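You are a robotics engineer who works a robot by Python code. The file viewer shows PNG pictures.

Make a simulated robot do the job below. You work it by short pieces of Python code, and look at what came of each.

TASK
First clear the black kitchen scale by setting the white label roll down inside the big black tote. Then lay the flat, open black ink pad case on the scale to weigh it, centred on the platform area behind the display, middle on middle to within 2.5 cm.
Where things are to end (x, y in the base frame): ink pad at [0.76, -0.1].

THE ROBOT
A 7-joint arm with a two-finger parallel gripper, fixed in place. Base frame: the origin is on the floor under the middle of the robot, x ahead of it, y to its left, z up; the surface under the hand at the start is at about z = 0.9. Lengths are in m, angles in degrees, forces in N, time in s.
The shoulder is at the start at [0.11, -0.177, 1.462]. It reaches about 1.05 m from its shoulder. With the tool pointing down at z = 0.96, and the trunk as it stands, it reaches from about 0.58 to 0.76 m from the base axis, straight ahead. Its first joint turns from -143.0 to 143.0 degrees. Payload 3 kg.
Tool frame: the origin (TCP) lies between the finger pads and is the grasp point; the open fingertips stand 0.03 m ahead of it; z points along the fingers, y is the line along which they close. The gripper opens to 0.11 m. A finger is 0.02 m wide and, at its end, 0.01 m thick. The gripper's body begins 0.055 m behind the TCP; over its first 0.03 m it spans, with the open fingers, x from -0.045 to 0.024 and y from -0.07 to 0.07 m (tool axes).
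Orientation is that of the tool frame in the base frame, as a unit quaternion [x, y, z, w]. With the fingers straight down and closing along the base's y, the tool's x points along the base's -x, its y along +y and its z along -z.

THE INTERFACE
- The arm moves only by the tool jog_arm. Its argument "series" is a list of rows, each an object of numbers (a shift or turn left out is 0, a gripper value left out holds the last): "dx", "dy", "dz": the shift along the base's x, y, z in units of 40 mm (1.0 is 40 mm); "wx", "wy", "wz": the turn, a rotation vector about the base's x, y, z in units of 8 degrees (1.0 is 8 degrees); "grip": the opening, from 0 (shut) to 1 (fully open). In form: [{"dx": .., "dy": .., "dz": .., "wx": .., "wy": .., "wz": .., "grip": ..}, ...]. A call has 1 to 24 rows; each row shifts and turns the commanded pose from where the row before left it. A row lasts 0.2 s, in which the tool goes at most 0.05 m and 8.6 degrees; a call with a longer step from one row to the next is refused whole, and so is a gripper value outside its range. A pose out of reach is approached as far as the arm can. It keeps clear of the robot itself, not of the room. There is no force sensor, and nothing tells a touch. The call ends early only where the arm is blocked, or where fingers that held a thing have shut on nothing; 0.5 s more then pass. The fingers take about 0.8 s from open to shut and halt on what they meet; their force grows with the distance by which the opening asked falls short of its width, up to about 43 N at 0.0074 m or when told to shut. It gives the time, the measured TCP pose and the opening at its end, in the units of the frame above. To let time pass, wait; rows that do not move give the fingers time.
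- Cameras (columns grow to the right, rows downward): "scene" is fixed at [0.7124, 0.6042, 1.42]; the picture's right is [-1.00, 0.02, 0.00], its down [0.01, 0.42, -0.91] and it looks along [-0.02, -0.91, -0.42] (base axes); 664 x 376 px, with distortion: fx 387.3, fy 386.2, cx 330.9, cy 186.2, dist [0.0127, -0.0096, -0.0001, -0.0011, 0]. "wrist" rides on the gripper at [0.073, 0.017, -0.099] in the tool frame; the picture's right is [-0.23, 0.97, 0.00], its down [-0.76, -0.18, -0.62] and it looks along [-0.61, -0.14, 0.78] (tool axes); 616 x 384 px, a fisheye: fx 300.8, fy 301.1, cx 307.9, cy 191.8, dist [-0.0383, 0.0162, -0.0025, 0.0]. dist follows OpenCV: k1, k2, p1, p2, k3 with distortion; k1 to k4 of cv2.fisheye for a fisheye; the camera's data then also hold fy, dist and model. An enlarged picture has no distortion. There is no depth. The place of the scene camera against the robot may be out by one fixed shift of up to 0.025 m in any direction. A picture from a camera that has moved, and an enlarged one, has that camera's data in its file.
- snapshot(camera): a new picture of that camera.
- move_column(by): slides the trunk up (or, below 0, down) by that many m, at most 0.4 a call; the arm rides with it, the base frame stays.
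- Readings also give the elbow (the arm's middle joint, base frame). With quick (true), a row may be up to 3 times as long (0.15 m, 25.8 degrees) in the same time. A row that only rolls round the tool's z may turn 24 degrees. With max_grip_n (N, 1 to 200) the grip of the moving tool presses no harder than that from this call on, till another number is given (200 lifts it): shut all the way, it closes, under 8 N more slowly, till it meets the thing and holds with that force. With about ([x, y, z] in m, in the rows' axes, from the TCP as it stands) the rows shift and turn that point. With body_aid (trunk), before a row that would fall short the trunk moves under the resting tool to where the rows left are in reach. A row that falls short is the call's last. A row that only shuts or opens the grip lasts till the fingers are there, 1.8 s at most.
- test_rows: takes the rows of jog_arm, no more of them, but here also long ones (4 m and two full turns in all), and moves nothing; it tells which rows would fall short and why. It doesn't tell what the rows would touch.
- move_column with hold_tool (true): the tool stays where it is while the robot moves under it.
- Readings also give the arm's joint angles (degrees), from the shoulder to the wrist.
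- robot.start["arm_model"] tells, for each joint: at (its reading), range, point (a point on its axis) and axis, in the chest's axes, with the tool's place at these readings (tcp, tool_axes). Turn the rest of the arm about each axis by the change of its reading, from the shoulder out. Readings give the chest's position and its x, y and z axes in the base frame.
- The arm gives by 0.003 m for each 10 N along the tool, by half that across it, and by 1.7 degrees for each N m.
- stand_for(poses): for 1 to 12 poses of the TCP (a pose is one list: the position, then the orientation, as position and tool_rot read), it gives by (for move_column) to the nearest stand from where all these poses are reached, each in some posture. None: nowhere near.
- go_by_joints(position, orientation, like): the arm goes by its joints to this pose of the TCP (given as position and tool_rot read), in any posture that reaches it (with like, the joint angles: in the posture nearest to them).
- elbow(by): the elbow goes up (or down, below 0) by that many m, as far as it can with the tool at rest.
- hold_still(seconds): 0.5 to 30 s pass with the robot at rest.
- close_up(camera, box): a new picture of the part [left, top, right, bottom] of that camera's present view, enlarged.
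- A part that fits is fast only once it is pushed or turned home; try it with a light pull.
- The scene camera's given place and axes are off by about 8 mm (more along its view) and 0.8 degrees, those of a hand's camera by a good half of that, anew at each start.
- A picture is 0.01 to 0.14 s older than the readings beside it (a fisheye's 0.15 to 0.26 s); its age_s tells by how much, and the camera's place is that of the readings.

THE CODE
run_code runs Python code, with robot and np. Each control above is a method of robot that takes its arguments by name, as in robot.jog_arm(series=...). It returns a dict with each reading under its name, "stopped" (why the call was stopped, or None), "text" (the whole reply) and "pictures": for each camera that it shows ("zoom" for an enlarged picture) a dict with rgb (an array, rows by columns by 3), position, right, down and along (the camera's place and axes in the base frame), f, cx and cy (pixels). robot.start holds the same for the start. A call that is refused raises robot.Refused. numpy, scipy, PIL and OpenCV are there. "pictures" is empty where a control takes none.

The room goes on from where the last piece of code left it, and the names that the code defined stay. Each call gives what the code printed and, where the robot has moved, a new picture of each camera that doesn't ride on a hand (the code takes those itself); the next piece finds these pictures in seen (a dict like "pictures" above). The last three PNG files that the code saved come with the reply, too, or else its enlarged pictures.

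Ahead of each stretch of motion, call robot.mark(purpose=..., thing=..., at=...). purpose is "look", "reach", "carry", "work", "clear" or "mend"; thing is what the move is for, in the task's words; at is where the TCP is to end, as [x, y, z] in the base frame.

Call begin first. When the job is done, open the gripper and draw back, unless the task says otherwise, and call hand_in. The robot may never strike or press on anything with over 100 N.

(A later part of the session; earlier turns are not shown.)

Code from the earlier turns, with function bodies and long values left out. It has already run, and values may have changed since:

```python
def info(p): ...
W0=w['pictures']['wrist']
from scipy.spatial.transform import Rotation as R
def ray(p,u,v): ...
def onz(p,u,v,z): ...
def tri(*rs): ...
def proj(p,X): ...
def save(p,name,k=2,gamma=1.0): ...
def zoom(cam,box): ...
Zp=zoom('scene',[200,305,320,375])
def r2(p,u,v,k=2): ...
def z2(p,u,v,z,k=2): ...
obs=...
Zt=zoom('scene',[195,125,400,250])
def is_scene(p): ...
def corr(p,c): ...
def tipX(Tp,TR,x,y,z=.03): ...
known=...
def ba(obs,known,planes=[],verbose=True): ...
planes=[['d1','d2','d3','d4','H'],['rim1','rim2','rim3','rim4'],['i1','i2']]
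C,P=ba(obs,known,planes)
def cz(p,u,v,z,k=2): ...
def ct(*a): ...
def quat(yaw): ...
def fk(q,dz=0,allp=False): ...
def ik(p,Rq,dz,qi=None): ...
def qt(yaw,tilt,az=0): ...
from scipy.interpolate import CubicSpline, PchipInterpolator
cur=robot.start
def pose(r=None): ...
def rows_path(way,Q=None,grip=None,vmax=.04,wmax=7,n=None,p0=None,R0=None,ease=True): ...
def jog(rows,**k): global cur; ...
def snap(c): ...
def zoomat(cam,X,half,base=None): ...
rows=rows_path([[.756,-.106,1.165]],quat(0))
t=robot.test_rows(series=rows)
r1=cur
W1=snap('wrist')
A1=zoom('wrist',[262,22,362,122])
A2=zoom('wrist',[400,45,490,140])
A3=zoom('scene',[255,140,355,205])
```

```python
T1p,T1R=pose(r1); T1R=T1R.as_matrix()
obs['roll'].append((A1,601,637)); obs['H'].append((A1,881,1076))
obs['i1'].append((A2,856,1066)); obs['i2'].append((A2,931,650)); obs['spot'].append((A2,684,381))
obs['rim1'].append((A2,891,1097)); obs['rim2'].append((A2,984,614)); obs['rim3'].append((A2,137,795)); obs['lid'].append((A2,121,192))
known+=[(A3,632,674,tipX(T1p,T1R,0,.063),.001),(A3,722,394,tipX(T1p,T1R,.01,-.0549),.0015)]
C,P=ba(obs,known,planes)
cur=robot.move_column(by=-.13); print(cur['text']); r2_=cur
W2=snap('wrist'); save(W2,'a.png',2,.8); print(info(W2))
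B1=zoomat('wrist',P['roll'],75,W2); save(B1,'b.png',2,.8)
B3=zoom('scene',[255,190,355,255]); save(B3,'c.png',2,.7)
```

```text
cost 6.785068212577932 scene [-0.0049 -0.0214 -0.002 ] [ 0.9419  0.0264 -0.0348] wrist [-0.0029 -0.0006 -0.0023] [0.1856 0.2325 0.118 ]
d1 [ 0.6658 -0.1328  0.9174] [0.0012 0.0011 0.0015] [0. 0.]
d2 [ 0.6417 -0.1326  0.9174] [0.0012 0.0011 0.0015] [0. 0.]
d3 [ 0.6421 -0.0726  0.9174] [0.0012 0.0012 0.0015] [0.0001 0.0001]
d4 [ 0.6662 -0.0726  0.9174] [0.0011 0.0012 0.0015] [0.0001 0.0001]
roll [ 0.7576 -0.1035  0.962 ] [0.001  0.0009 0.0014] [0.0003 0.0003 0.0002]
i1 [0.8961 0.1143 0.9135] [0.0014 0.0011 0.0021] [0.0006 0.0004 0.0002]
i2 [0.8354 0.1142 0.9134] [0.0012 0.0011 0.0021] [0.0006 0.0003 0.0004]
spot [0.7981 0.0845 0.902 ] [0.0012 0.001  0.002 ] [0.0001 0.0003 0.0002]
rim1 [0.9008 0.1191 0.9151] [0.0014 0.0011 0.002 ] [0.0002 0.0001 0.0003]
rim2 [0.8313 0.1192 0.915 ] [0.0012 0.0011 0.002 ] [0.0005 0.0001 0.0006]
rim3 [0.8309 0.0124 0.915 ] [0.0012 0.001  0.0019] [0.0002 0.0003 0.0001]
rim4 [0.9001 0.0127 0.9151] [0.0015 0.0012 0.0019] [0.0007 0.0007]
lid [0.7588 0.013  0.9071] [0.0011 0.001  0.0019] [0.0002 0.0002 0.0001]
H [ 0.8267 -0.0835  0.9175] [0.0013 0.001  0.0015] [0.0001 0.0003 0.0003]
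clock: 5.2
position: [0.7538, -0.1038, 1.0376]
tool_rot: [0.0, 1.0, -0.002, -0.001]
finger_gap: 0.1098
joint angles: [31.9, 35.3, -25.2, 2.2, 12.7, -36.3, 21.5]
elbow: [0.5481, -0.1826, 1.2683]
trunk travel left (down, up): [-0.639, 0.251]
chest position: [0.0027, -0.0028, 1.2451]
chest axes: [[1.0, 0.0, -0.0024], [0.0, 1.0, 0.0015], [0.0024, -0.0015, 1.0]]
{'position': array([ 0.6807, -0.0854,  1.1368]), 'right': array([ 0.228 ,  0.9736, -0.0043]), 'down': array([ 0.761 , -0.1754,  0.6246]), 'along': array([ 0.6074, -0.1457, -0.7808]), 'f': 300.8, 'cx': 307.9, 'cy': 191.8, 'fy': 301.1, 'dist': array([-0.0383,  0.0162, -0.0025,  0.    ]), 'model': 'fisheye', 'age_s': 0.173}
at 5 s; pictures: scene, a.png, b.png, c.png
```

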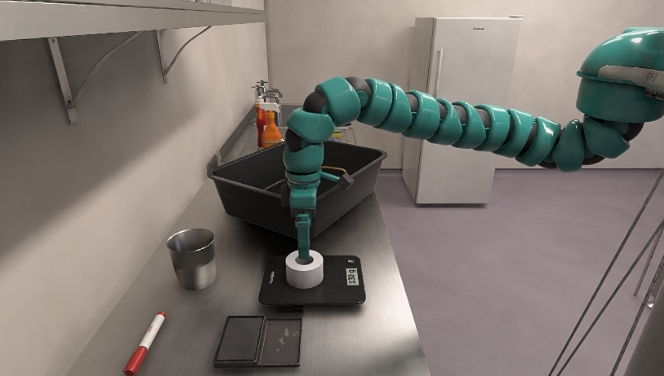

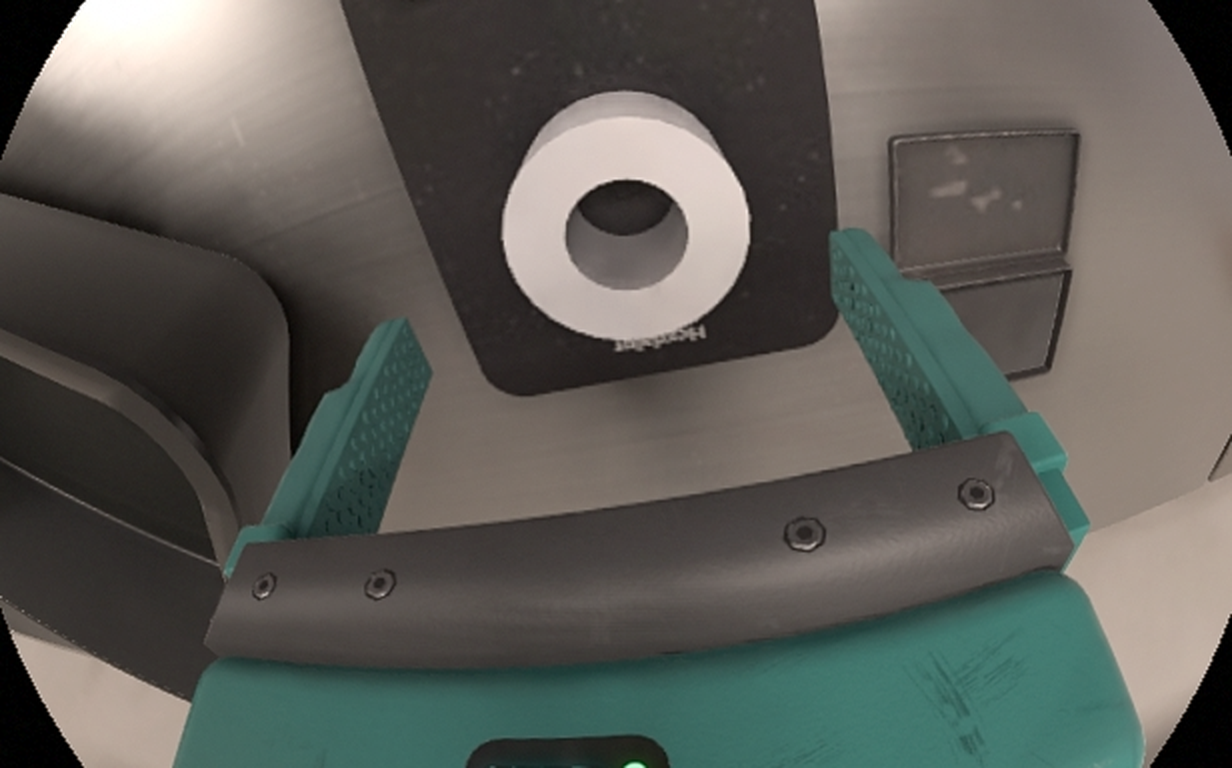

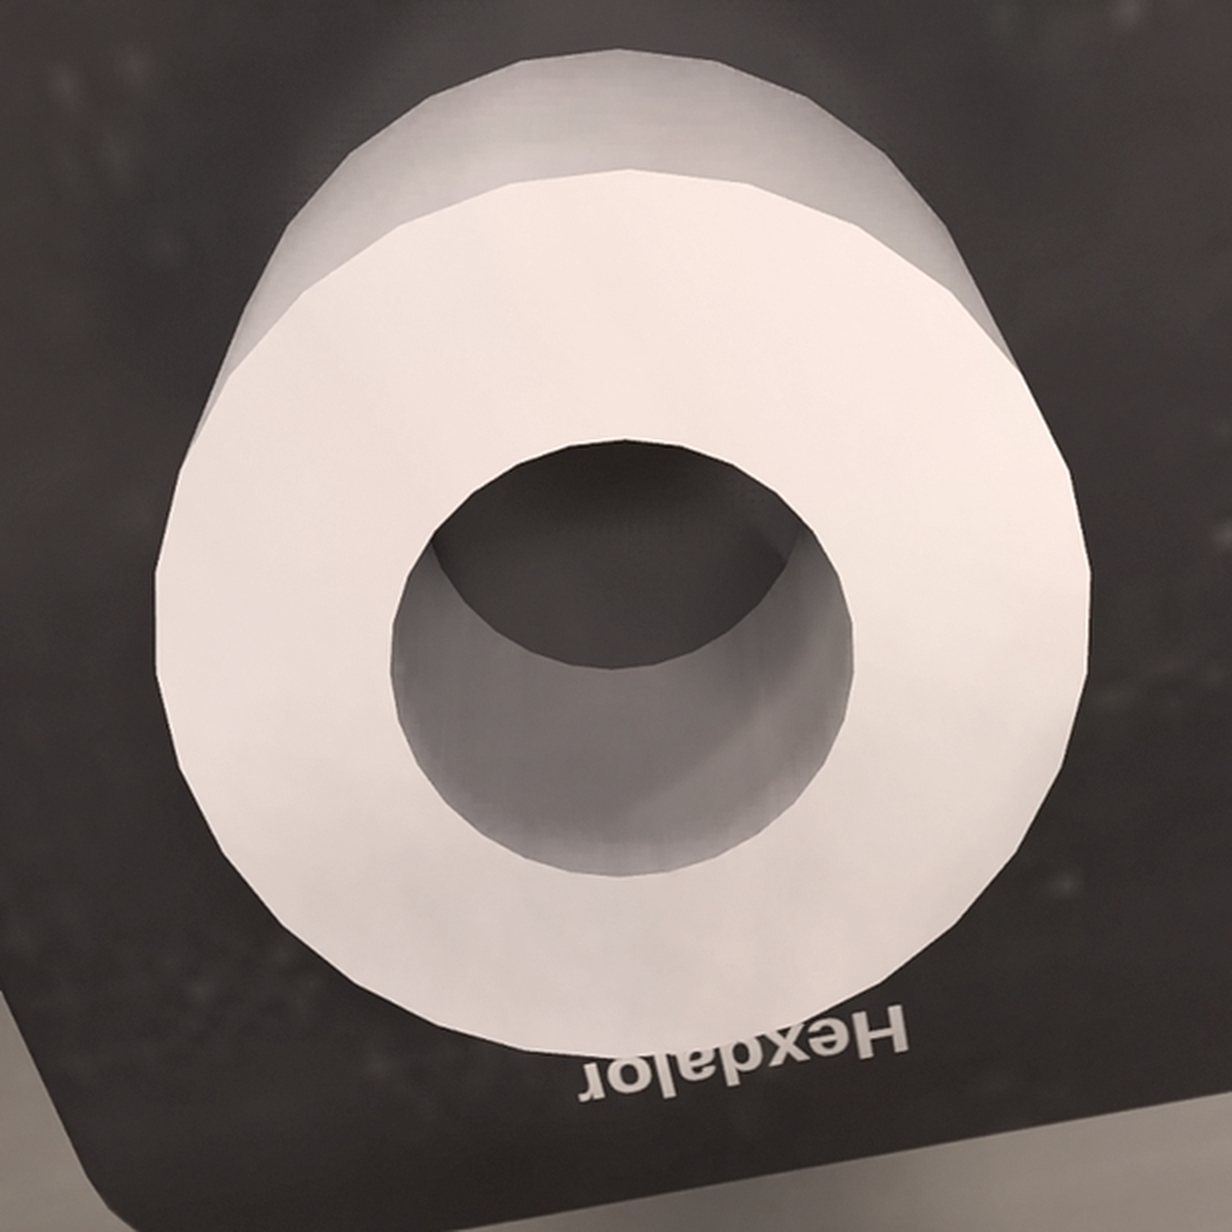

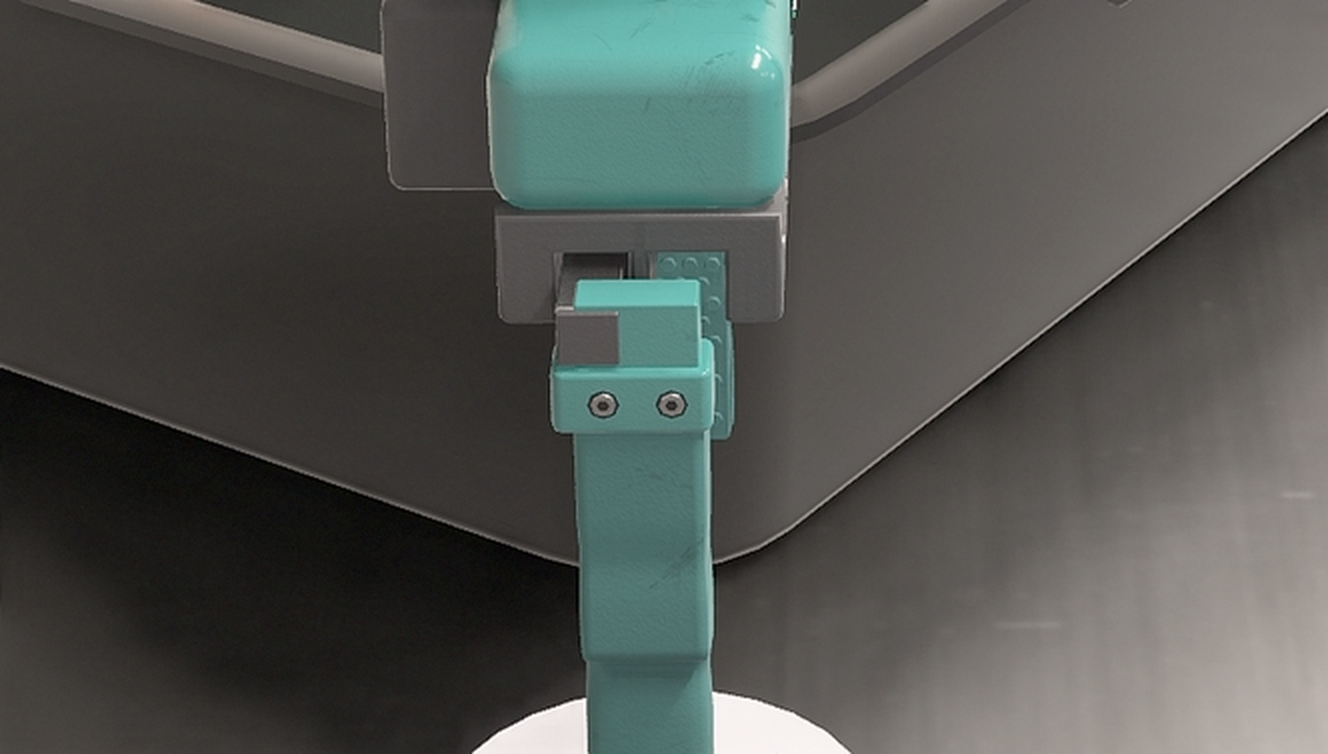

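```python
pp=np.array([cz(B1,*uv,.962) for uv in [(628,169),(615,1057),(156,665),(1088,672)]]); print(pp,pp.mean(0))
print(cz(B1,903,1006,.9175))
B2=zoom('wrist',[445,68,540,190]); save(B2,'a.png',2,.7)
B4=zoom('wrist',[500,108,542,150]); save(B4,'b.png',2,.7)
B3=zoom('scene',[255,205,355,270]); save(B3,'c.png',2,.7)
rows=rows_path([[.7572,-.1035,.958]],vmax=.03)
carry=rows_path([[.757,-.107,1.02],[.752,-.17,1.092],[.742,-.27,1.102],[.725,-.42,1.095],[.712,-.49,1.04],[.71,-.5,.965]],p0=[.7572,-.1035,.958],vmax=.045)
print(len(carry),robot.test_rows(series=rows+carry)['text'])
```

```text
[[ 0.7183 -0.0935  0.962 ]
 [ 0.7962 -0.1119  0.962 ]
 [ 0.7476 -0.1414  0.962 ]
 [ 0.7664 -0.0635  0.962 ]] [ 0.7571 -0.1026  0.962 ]
[ 0.8266 -0.0827  0.9175]
15 every row is in reach
at 5 s; pictures: scene, a.png, b.png, c.png
```

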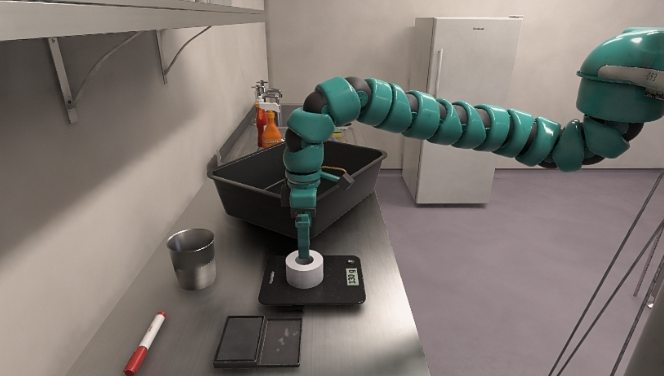

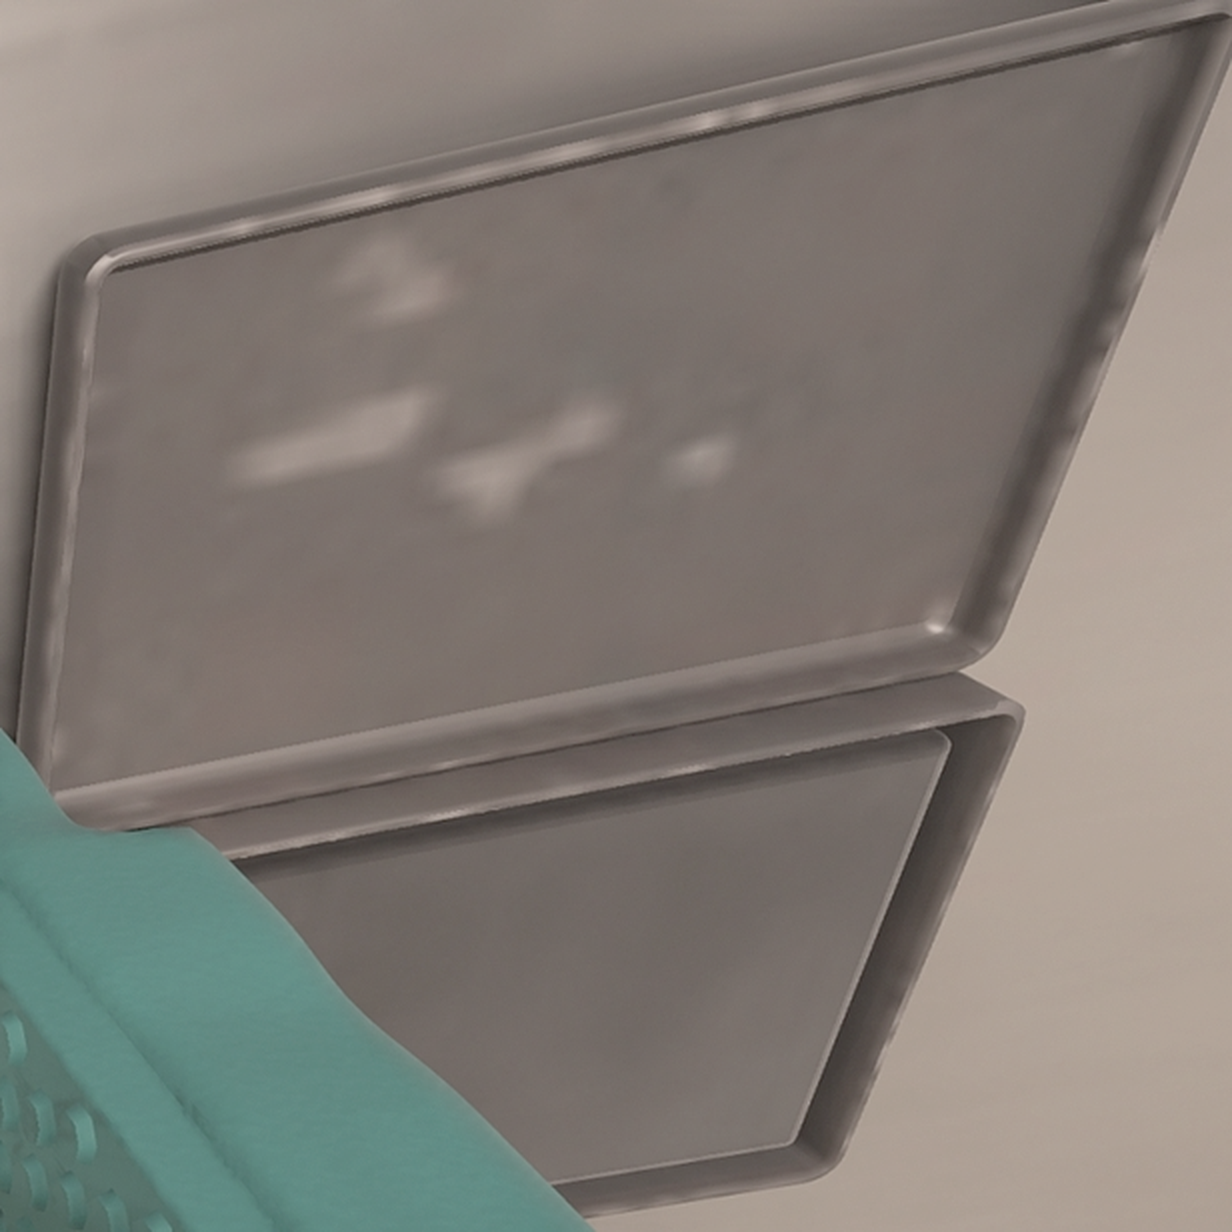

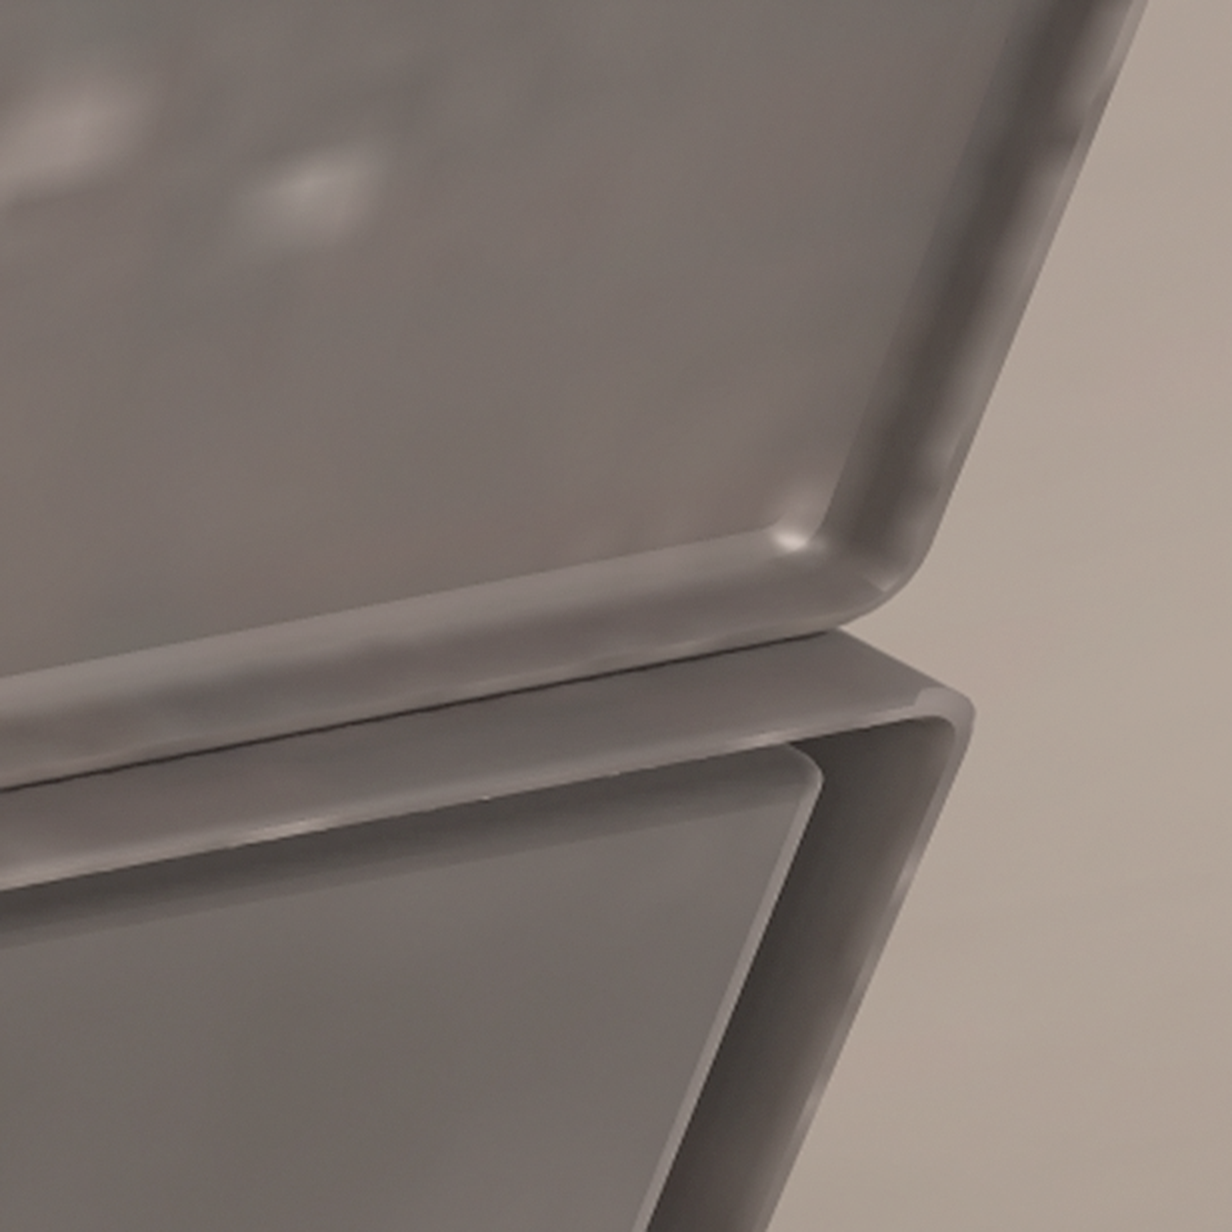

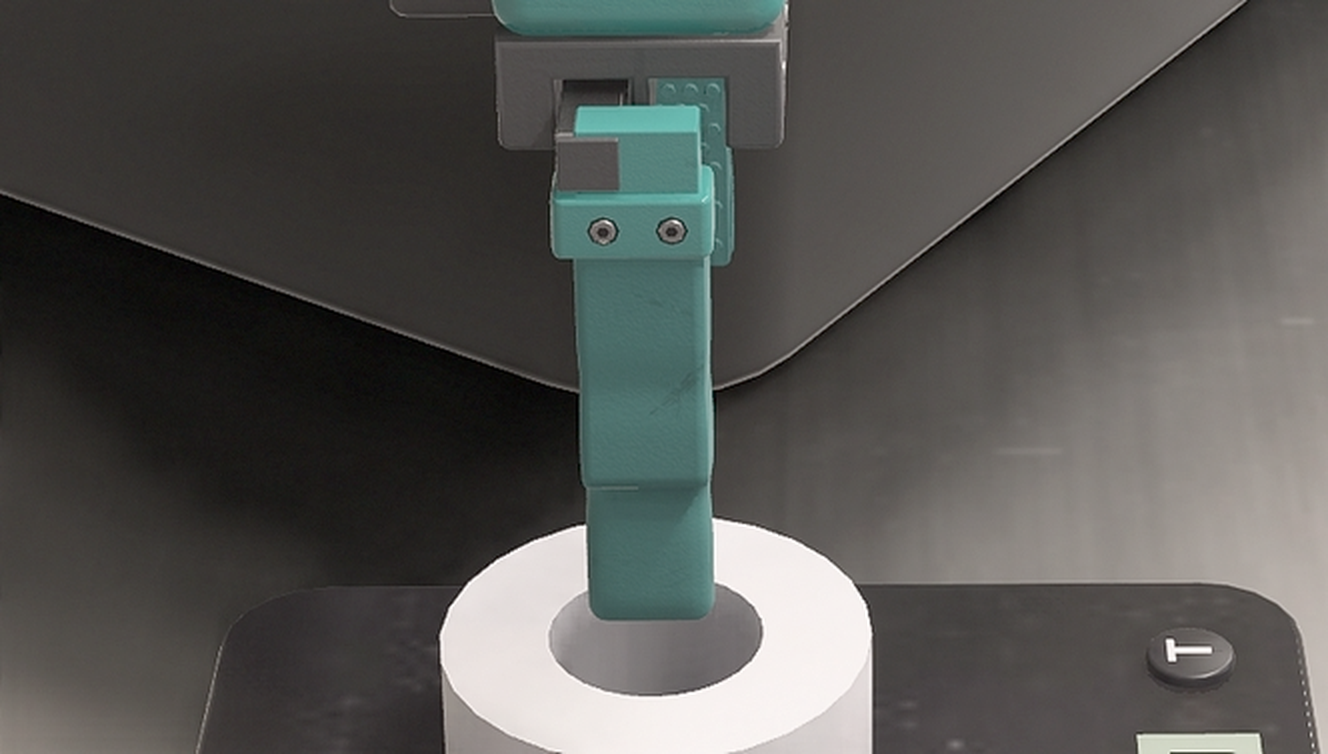

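```python
T2p,T2R=pose(r2_); T2R=T2R.as_matrix()
obs['H'].append((B1,903,1006)); obs['roll'].append((B1,621,669))
obs['i1'].append((B2,794,1141)); obs['i2'].append((B2,949,742)); obs['spot'].append((B2,703,458))
obs['rim1'].append((B2,831,1172)); obs['rim2'].append((B2,1018,709)); obs['lid'].append((B2,103,264))
known+=[(B3,652,620,tipX(T2p,T2R,0,.063),.001),(B3,731,265,tipX(T2p,T2R,.01,-.0549),.0015)]
C,P=ba(obs,known,planes)
robot.mark(purpose='reach',thing='white label roll',at=[.757,-.103,.958])
rows=rows_path([[.757,-.103,.958]],vmax=.03)
jog(rows+[{'grip':0}],max_grip_n=20); rg=cur
W3=snap('wrist'); save(W3,'a.png',2,.8); print(info(W3))
G1=zoom('scene',[250,230,375,302]); save(G1,'b.png',2,.7)
```

```text
cost 8.463265613164817 scene [-0.0053 -0.0221 -0.0027] [ 0.887   0.0837 -0.1876] wrist [-0.0031  0.0001 -0.0022] [0.4272 0.2599 0.154 ]
d1 [ 0.6649 -0.1323  0.9175] [0.0009 0.001  0.001 ] [0. 0.]
d2 [ 0.6408 -0.1321  0.9175] [0.0009 0.001  0.001 ] [0. 0.]
d3 [ 0.6412 -0.072   0.9175] [0.0009 0.0011 0.001 ] [0.0001 0.0001]
d4 [ 0.6653 -0.072   0.9176] [0.0009 0.0011 0.001 ] [0.0001 0.0001]
roll [ 0.7569 -0.1029  0.9618] [0.0007 0.0007 0.0011] [0.0003 0.0004 0.0001 0.0004]
i1 [0.8951 0.1148 0.9131] [0.001  0.0009 0.0012] [0.0007 0.0002 0.0001 0.0005]
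i2 [0.8346 0.1148 0.9131] [0.0009 0.0009 0.0012] [0.0006 0.0003 0.0005 0.0002]
spot [0.7972 0.0851 0.902 ] [0.0008 0.0009 0.0013] [0.0002 0.0003 0.0004 0.0001]
rim1 [0.9    0.1196 0.9148] [0.001  0.0009 0.0012] [0.0002 0.0002 0.0005 0.0002]
rim2 [0.8305 0.1198 0.9147] [0.0008 0.0009 0.0012] [0.0006 0.0001 0.0006 0.0001]
rim3 [0.8301 0.0129 0.9147] [0.0009 0.0009 0.0012] [0.0002 0.0002 0.    ]
rim4 [0.8993 0.0132 0.9148] [0.0011 0.0011 0.0012] [0.0007 0.0007]
lid [0.758  0.0137 0.9072] [0.0008 0.0008 0.0012] [0.0002 0.0001 0.0003 0.0004]
H [ 0.8258 -0.0829  0.9175] [0.0009 0.0008 0.001 ] [0.0001 0.0003 0.0002 0.0004]
clock: 8.5
position: [0.7568, -0.1045, 0.9573]
tool_rot: [-0.001, 1.0, 0.0, -0.001]
finger_gap: 0.0798
joint angles: [32.3, 32.4, -26.0, 1.8, 5.7, -33.8, 20.7]
elbow: [0.551, -0.1807, 1.2104]
joints allow a turn about the tool's z of: [150.0, -190.0]
trunk travel left (down, up): [-0.639, 0.251]
chest position: [0.0037, -0.0015, 1.2451]
chest axes: [[1.0, 0.0, -0.0024], [0.0, 1.0, 0.0014], [0.0024, -0.0014, 1.0]]
{'position': array([ 0.686 , -0.0863,  1.0558]), 'right': array([0.2279, 0.9737, 0.001 ]), 'down': array([ 0.7622, -0.179 ,  0.6221]), 'along': array([ 0.6059, -0.141 , -0.783 ]), 'f': 300.8, 'cx': 307.9, 'cy': 191.8, 'fy': 301.1, 'dist': array([-0.0383,  0.0162, -0.0025,  0.    ]), 'model': 'fisheye', 'age_s': 0.164}
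at 9 s; pictures: scene, a.png, b.png
```

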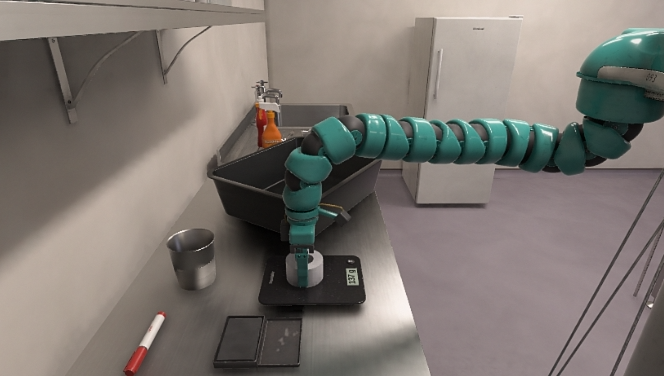

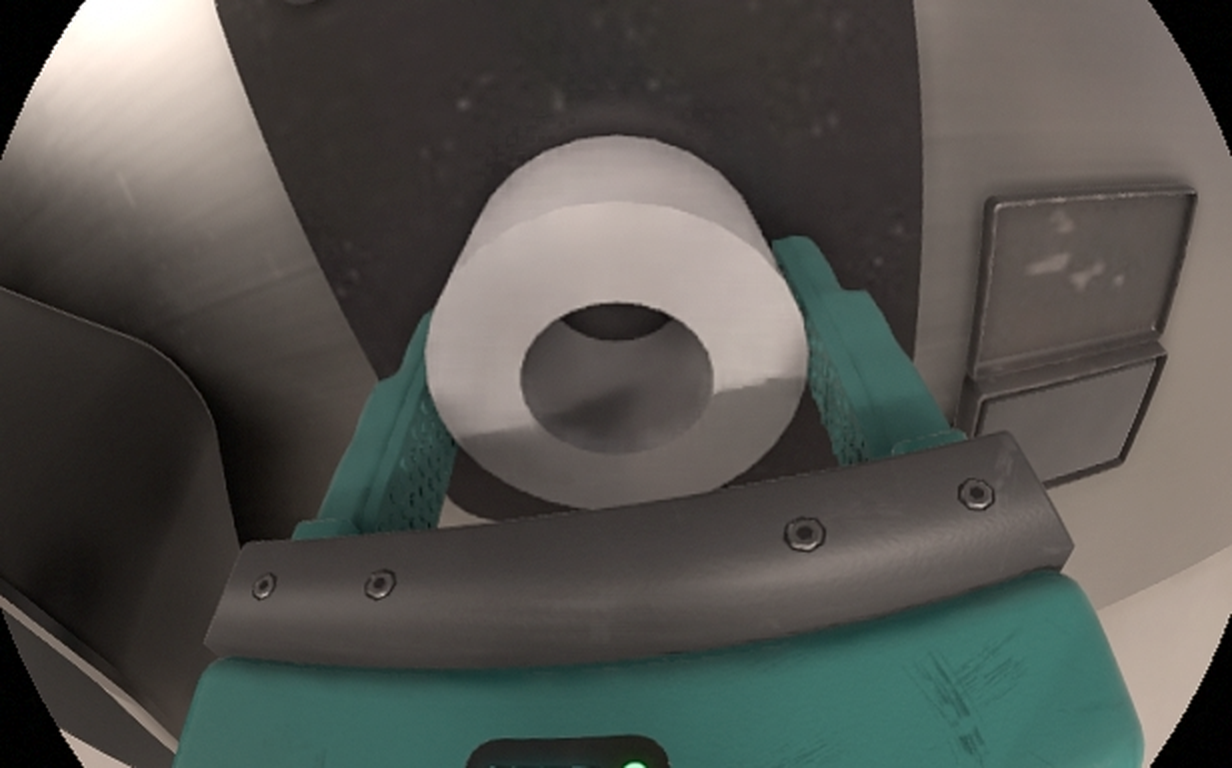

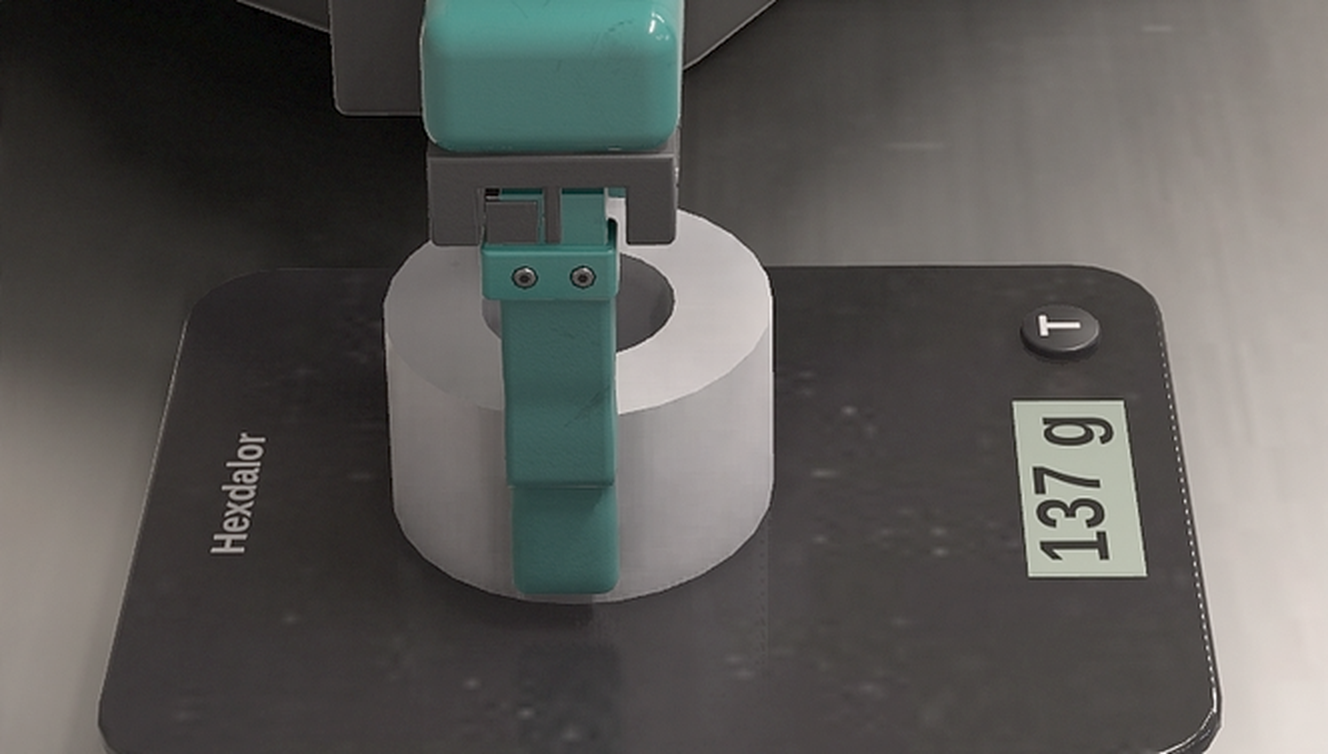

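```python
G2=zoom('wrist',[485,100,580,225]); save(G2,'c.png',2,.7)
robot.mark(purpose='carry',thing='white label roll',at=[.71,-.5,.945])
carry=rows_path([[.757,-.107,1.02],[.752,-.17,1.094],[.742,-.27,1.104],[.725,-.42,1.098],[.712,-.492,1.045],[.71,-.5,.96]],vmax=.045)
print(robot.test_rows(series=carry)['text'])
jog(carry); rt=cur
W4=snap('wrist'); save(W4,'a.png',2,.55); print(info(W4))
T1=zoom('scene',[195,125,400,250]); save(T1,'b.png',2,.55)
```

```text
every row is in reach
clock: 12.0
position: [0.7085, -0.4977, 0.959]
tool_rot: [0.0, 1.0, -0.003, -0.002]
finger_gap: 0.0798
joint angles: [53.9, 33.2, -17.6, 0.0, 5.1, -32.6, -18.3]
elbow: [0.5014, -0.4254, 1.2196]
joints allow a turn about the tool's z of: [200.0, -150.0]
trunk travel left (down, up): [-0.639, 0.251]
chest position: [0.0032, -0.0031, 1.2455]
chest axes: [[1.0, 0.0, -0.0021], [0.0, 1.0, 0.0027], [0.0021, -0.0027, 1.0]]
{'position': array([ 0.6371, -0.479 ,  1.0583]), 'right': array([ 0.2281,  0.9736, -0.0052]), 'down': array([ 0.7623, -0.1752,  0.6231]), 'along': array([ 0.6058, -0.1461, -0.7821]), 'f': 300.8, 'cx': 307.9, 'cy': 191.8, 'fy': 301.1, 'dist': array([-0.0383,  0.0162, -0.0025,  0.    ]), 'model': 'fisheye', 'age_s': 0.162}
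at 12 s; pictures: scene, c.png, a.png, b.png
```

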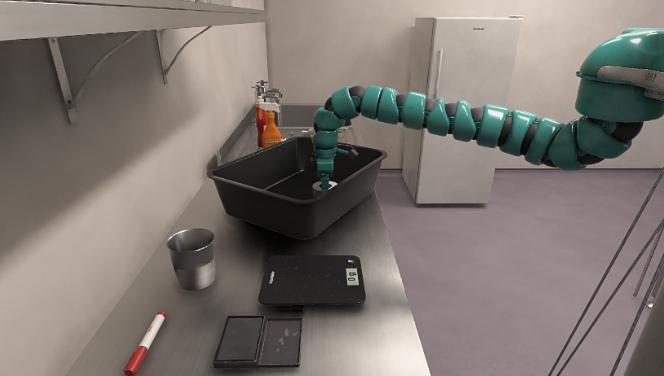

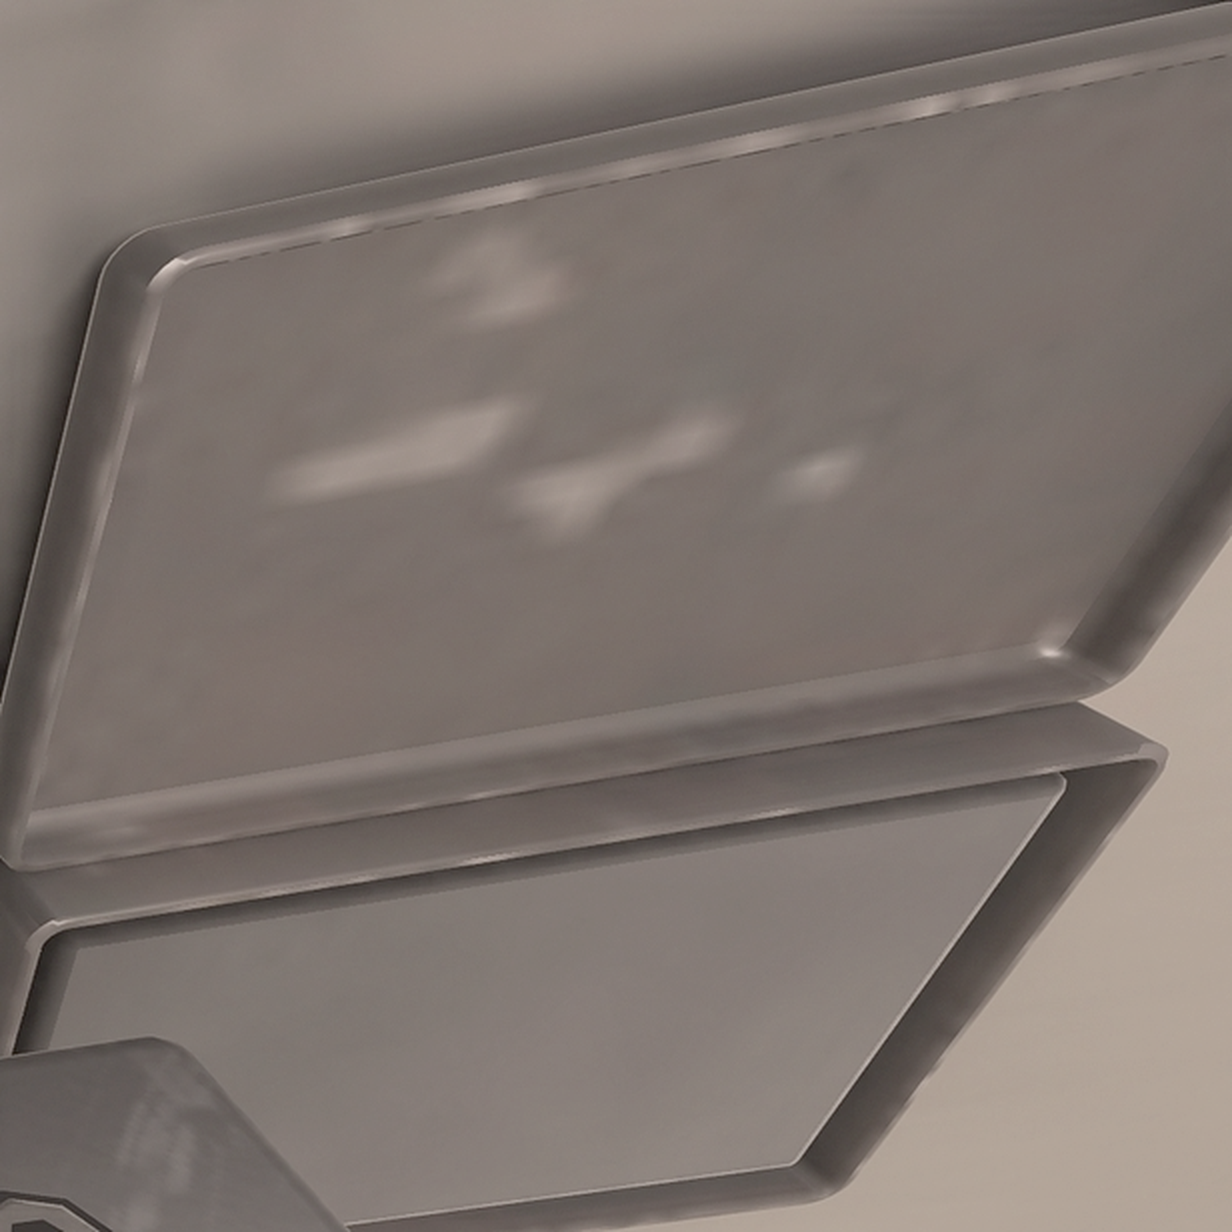

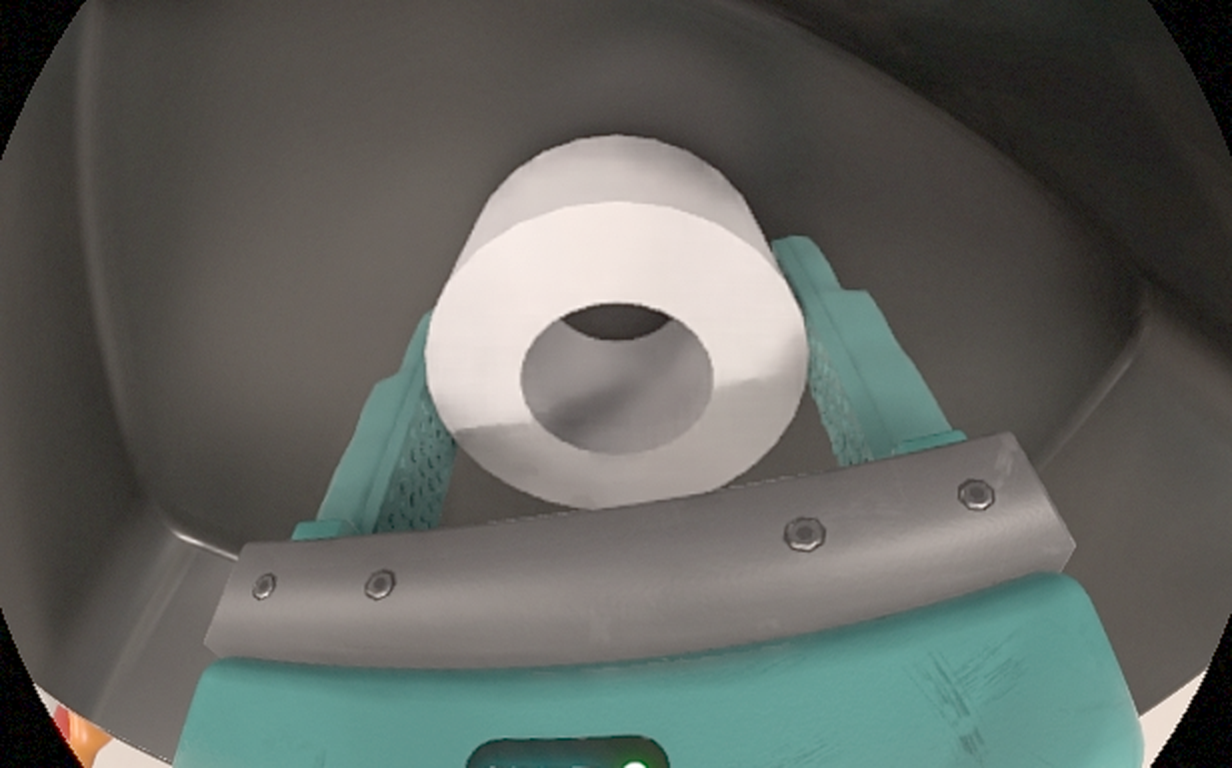

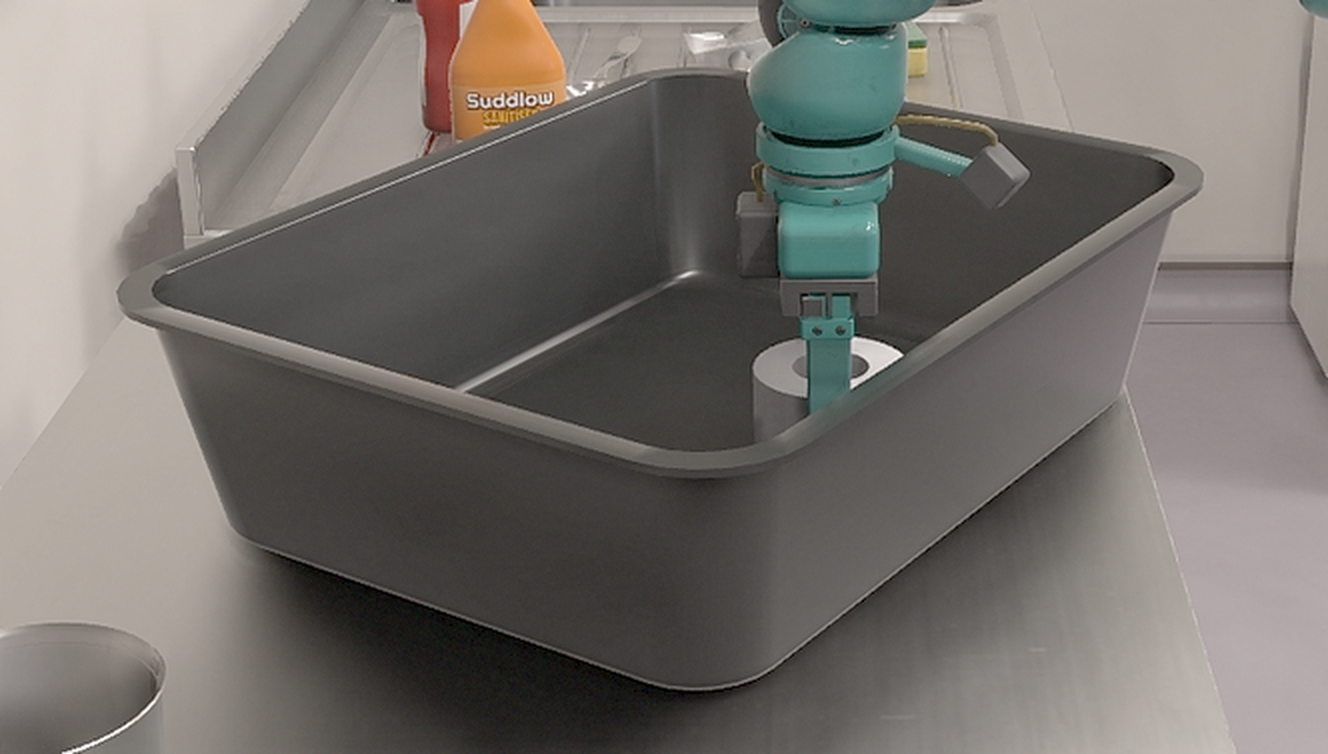

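```python
print(ct((W4,178,532),(W0,228,372),(Zt,690,273)))
K0=zoom('wrist',[250,50,370,170])
jog([{'dz':-.007/.04},{'dz':-.004/.04},{'dz':-.003/.04},{'dz':-.002/.04}])
W5=snap('wrist'); save(W5,'a.png',2,.55); print(W5['position'])
K1=zoom('wrist',[250,50,370,170])
save(np.hstack([K0['rgb'],K1['rgb']]),'b.png',1,.55)
```

```text
(array([ 0.7932, -0.7642,  0.911 ]), [0.0013953955559746316, 0.0016738125606318855, 0.00035338050109497853])
clock: 13.1
position: [0.7095, -0.4996, 0.9439]
tool_rot: [0.0, 1.0, -0.003, -0.001]
finger_gap: 0.0798
joint angles: [53.4, 32.8, -17.3, -0.3, 4.4, -31.9, -18.8]
elbow: [0.5029, -0.4234, 1.2133]
joints allow a turn about the tool's z of: [210.0, -150.0]
trunk travel left (down, up): [-0.639, 0.251]
chest position: [0.0033, -0.0031, 1.2455]
chest axes: [[1.0, 0.0, -0.0022], [0.0, 1.0, 0.0027], [0.0022, -0.0027, 1.0]]
[ 0.6381 -0.4822  1.0418]
at 13 s; pictures: scene, a.png, b.png
```

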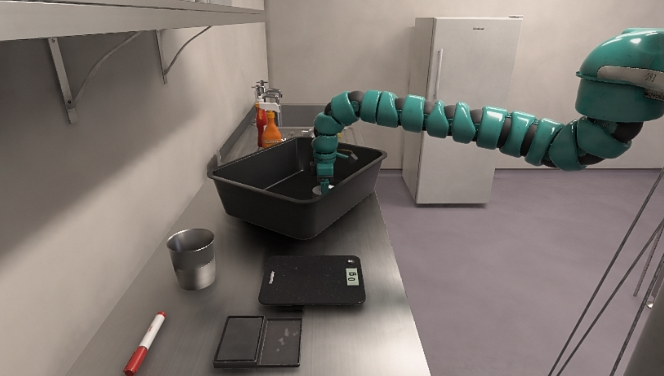

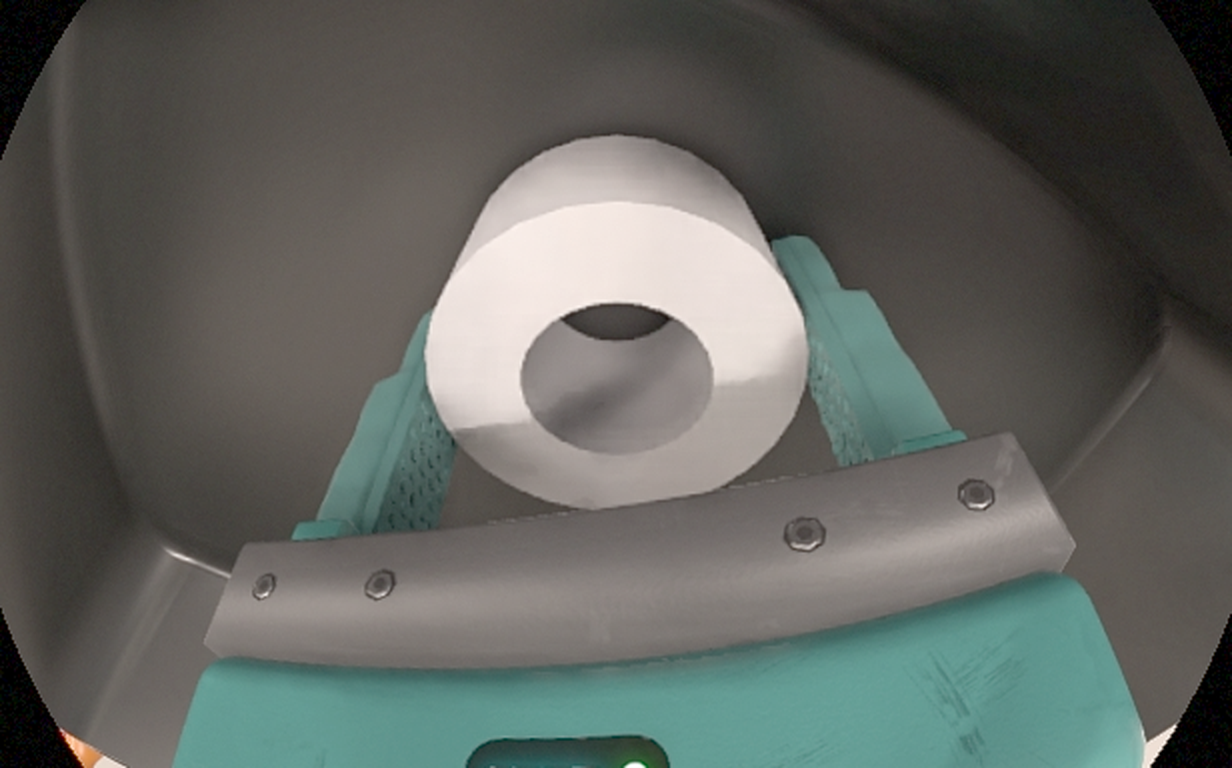

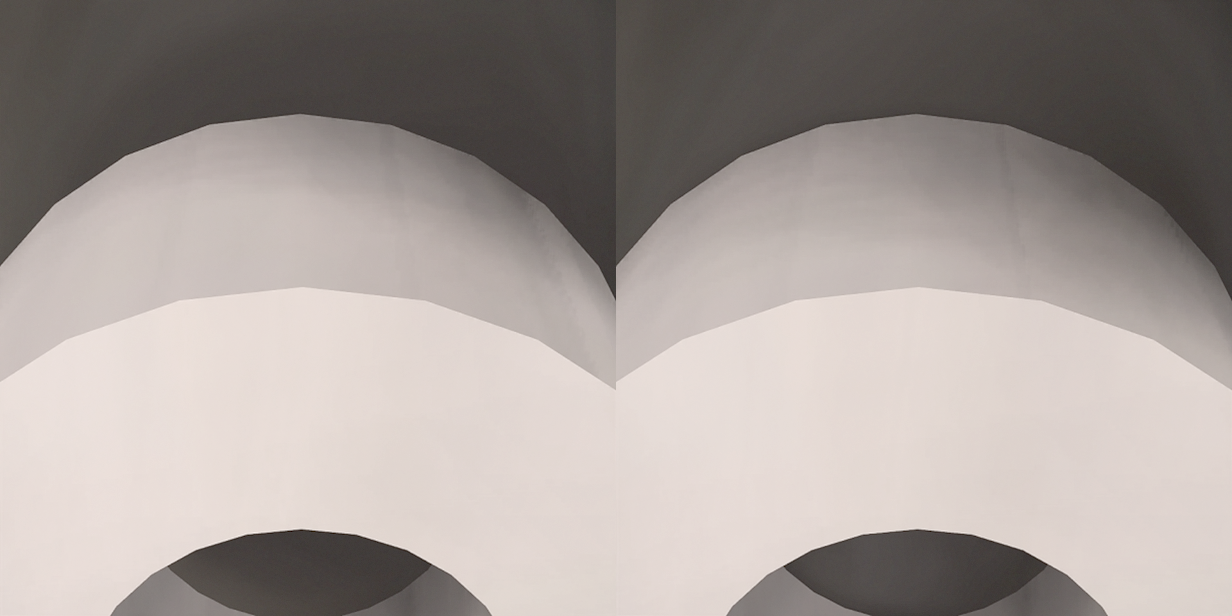

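```python
obs['i1'].append((G2,795,1162)); obs['i2'].append((G2,1064,782)); obs['spot'].append((G2,822,473))
obs['rim1'].append((G2,830,1192)); obs['rim2'].append((G2,1160,752)); obs['lid'].append((G2,170,270)); obs['rim3'].append((G2,45,930))
C,P=ba(obs,known,planes)
print(cz(Zp,520,111,.915),cz(Zp,400,611,.915),cz(Zp,400,683,.9),cz(Zp,920,141,.9075),cz(Zp,860,640,.9075),cz(Zp,860,677,.9))
Q90=quat(90); R90=R.from_quat(Q90)
up=rows_path([[.7095,-.4996,1.0],[.712,-.48,1.075]],vmax=.045)
over=rows_path([[.722,-.38,1.10],[.735,-.22,1.10],[.745,-.02,1.04],[.748,.066,.96]],Q90,grip=.04/.11,p0=[.712,-.48,1.075],vmax=.048,wmax=8.4)
print(len(up),len(over))
def L(a,b): d=(np.array(b)-a)/.04; return dict(dx=float(d[0]),dy=float(d[1]),dz=float(d[2]))
seq=[[.748,.066,.96],[.748,.066,.9335],[.62,.066,.9335],[.63,.066,.96],[.745,.066,.96],[.745,.066,.9335],[.745,.066,.98],[.795,-.103,.975],[.795,-.103,.951],[.785,-.103,1.03]]
print(robot.test_rows(series=up+over)['text'])
p,_=pose()
rr=[L(p,[.712,-.48,1.075]),dict(L([.712,-.48,1.075],[.735,-.22,1.1]),wz=45/8),dict(L([.735,-.22,1.1],seq[0]),wz=45/8)]+[L(a,b) for a,b in zip(seq[:-1],seq[1:])]
print(robot.test_rows(series=rr)['text'])
```

```text
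cost 10.45260740648157 scene [-0.0051 -0.0219 -0.0023] [ 0.9045  0.0616 -0.1419] wrist [-0.0031 -0.0003 -0.0023] [0.3029 0.2871 0.1317]
d1 [ 0.6652 -0.1324  0.9176] [0.0008 0.001  0.0009] [0. 0.]
d2 [ 0.641  -0.1322  0.9175] [0.0008 0.001  0.0009] [0. 0.]
d3 [ 0.6415 -0.0721  0.9176] [0.0008 0.001  0.0009] [0.0001 0.0001]
d4 [ 0.6655 -0.0722  0.9176] [0.0008 0.001  0.0009] [0.0001 0.0001]
roll [ 0.7571 -0.1029  0.9619] [0.0007 0.0007 0.001 ] [0.0004 0.0003 0.0002 0.0004]
i1 [0.8952 0.1148 0.9133] [0.0009 0.0009 0.0011] [0.0008 0.0003 0.0001 0.0006 0.0003]
i2 [0.8348 0.1147 0.9133] [0.0008 0.0009 0.0011] [0.0006 0.0003 0.0005 0.0004 0.0004]
spot [0.7974 0.085  0.9023] [0.0008 0.0009 0.0011] [0.0002 0.0002 0.0005 0.0004 0.0005]
rim1 [0.9001 0.1196 0.915 ] [0.0009 0.0009 0.001 ] [0.0002 0.0004 0.0005 0.0004 0.0004]
rim2 [0.8307 0.1196 0.915 ] [0.0008 0.0009 0.001 ] [0.0006 0.0001 0.0006 0.0003 0.0005]
rim3 [0.8302 0.0129 0.915 ] [0.0008 0.0008 0.001 ] [0.0002 0.0003 0.0002 0.0003]
rim4 [0.8995 0.0132 0.9151] [0.001  0.0011 0.001 ] [0.0006 0.0006]
lid [0.7583 0.0137 0.9076] [0.0007 0.0008 0.0011] [0.0004 0.0002 0.0005 0.0004 0.0007]
H [ 0.8261 -0.0829  0.9176] [0.0008 0.0007 0.0009] [0.0001 0.0003 0.0001 0.0003]
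[0.8641 0.0115 0.915 ] [0.8634 0.121  0.915 ] [0.8648 0.1213 0.9   ] [0.793  0.0122 0.9075] [0.7928 0.1212 0.9075] [0.7931 0.1216 0.9   ]
5 14
every row is in reach
would fall short: row 5, 6 (row 5: joint 2, 3 at its end (1 is at the shoulder); short by 0.043 m and 0.0 degrees; another posture of the arm reaches the last pose; with body_aid the robot looks for a place from which the rows are in reach)
at 13 s; pictures: scene
```

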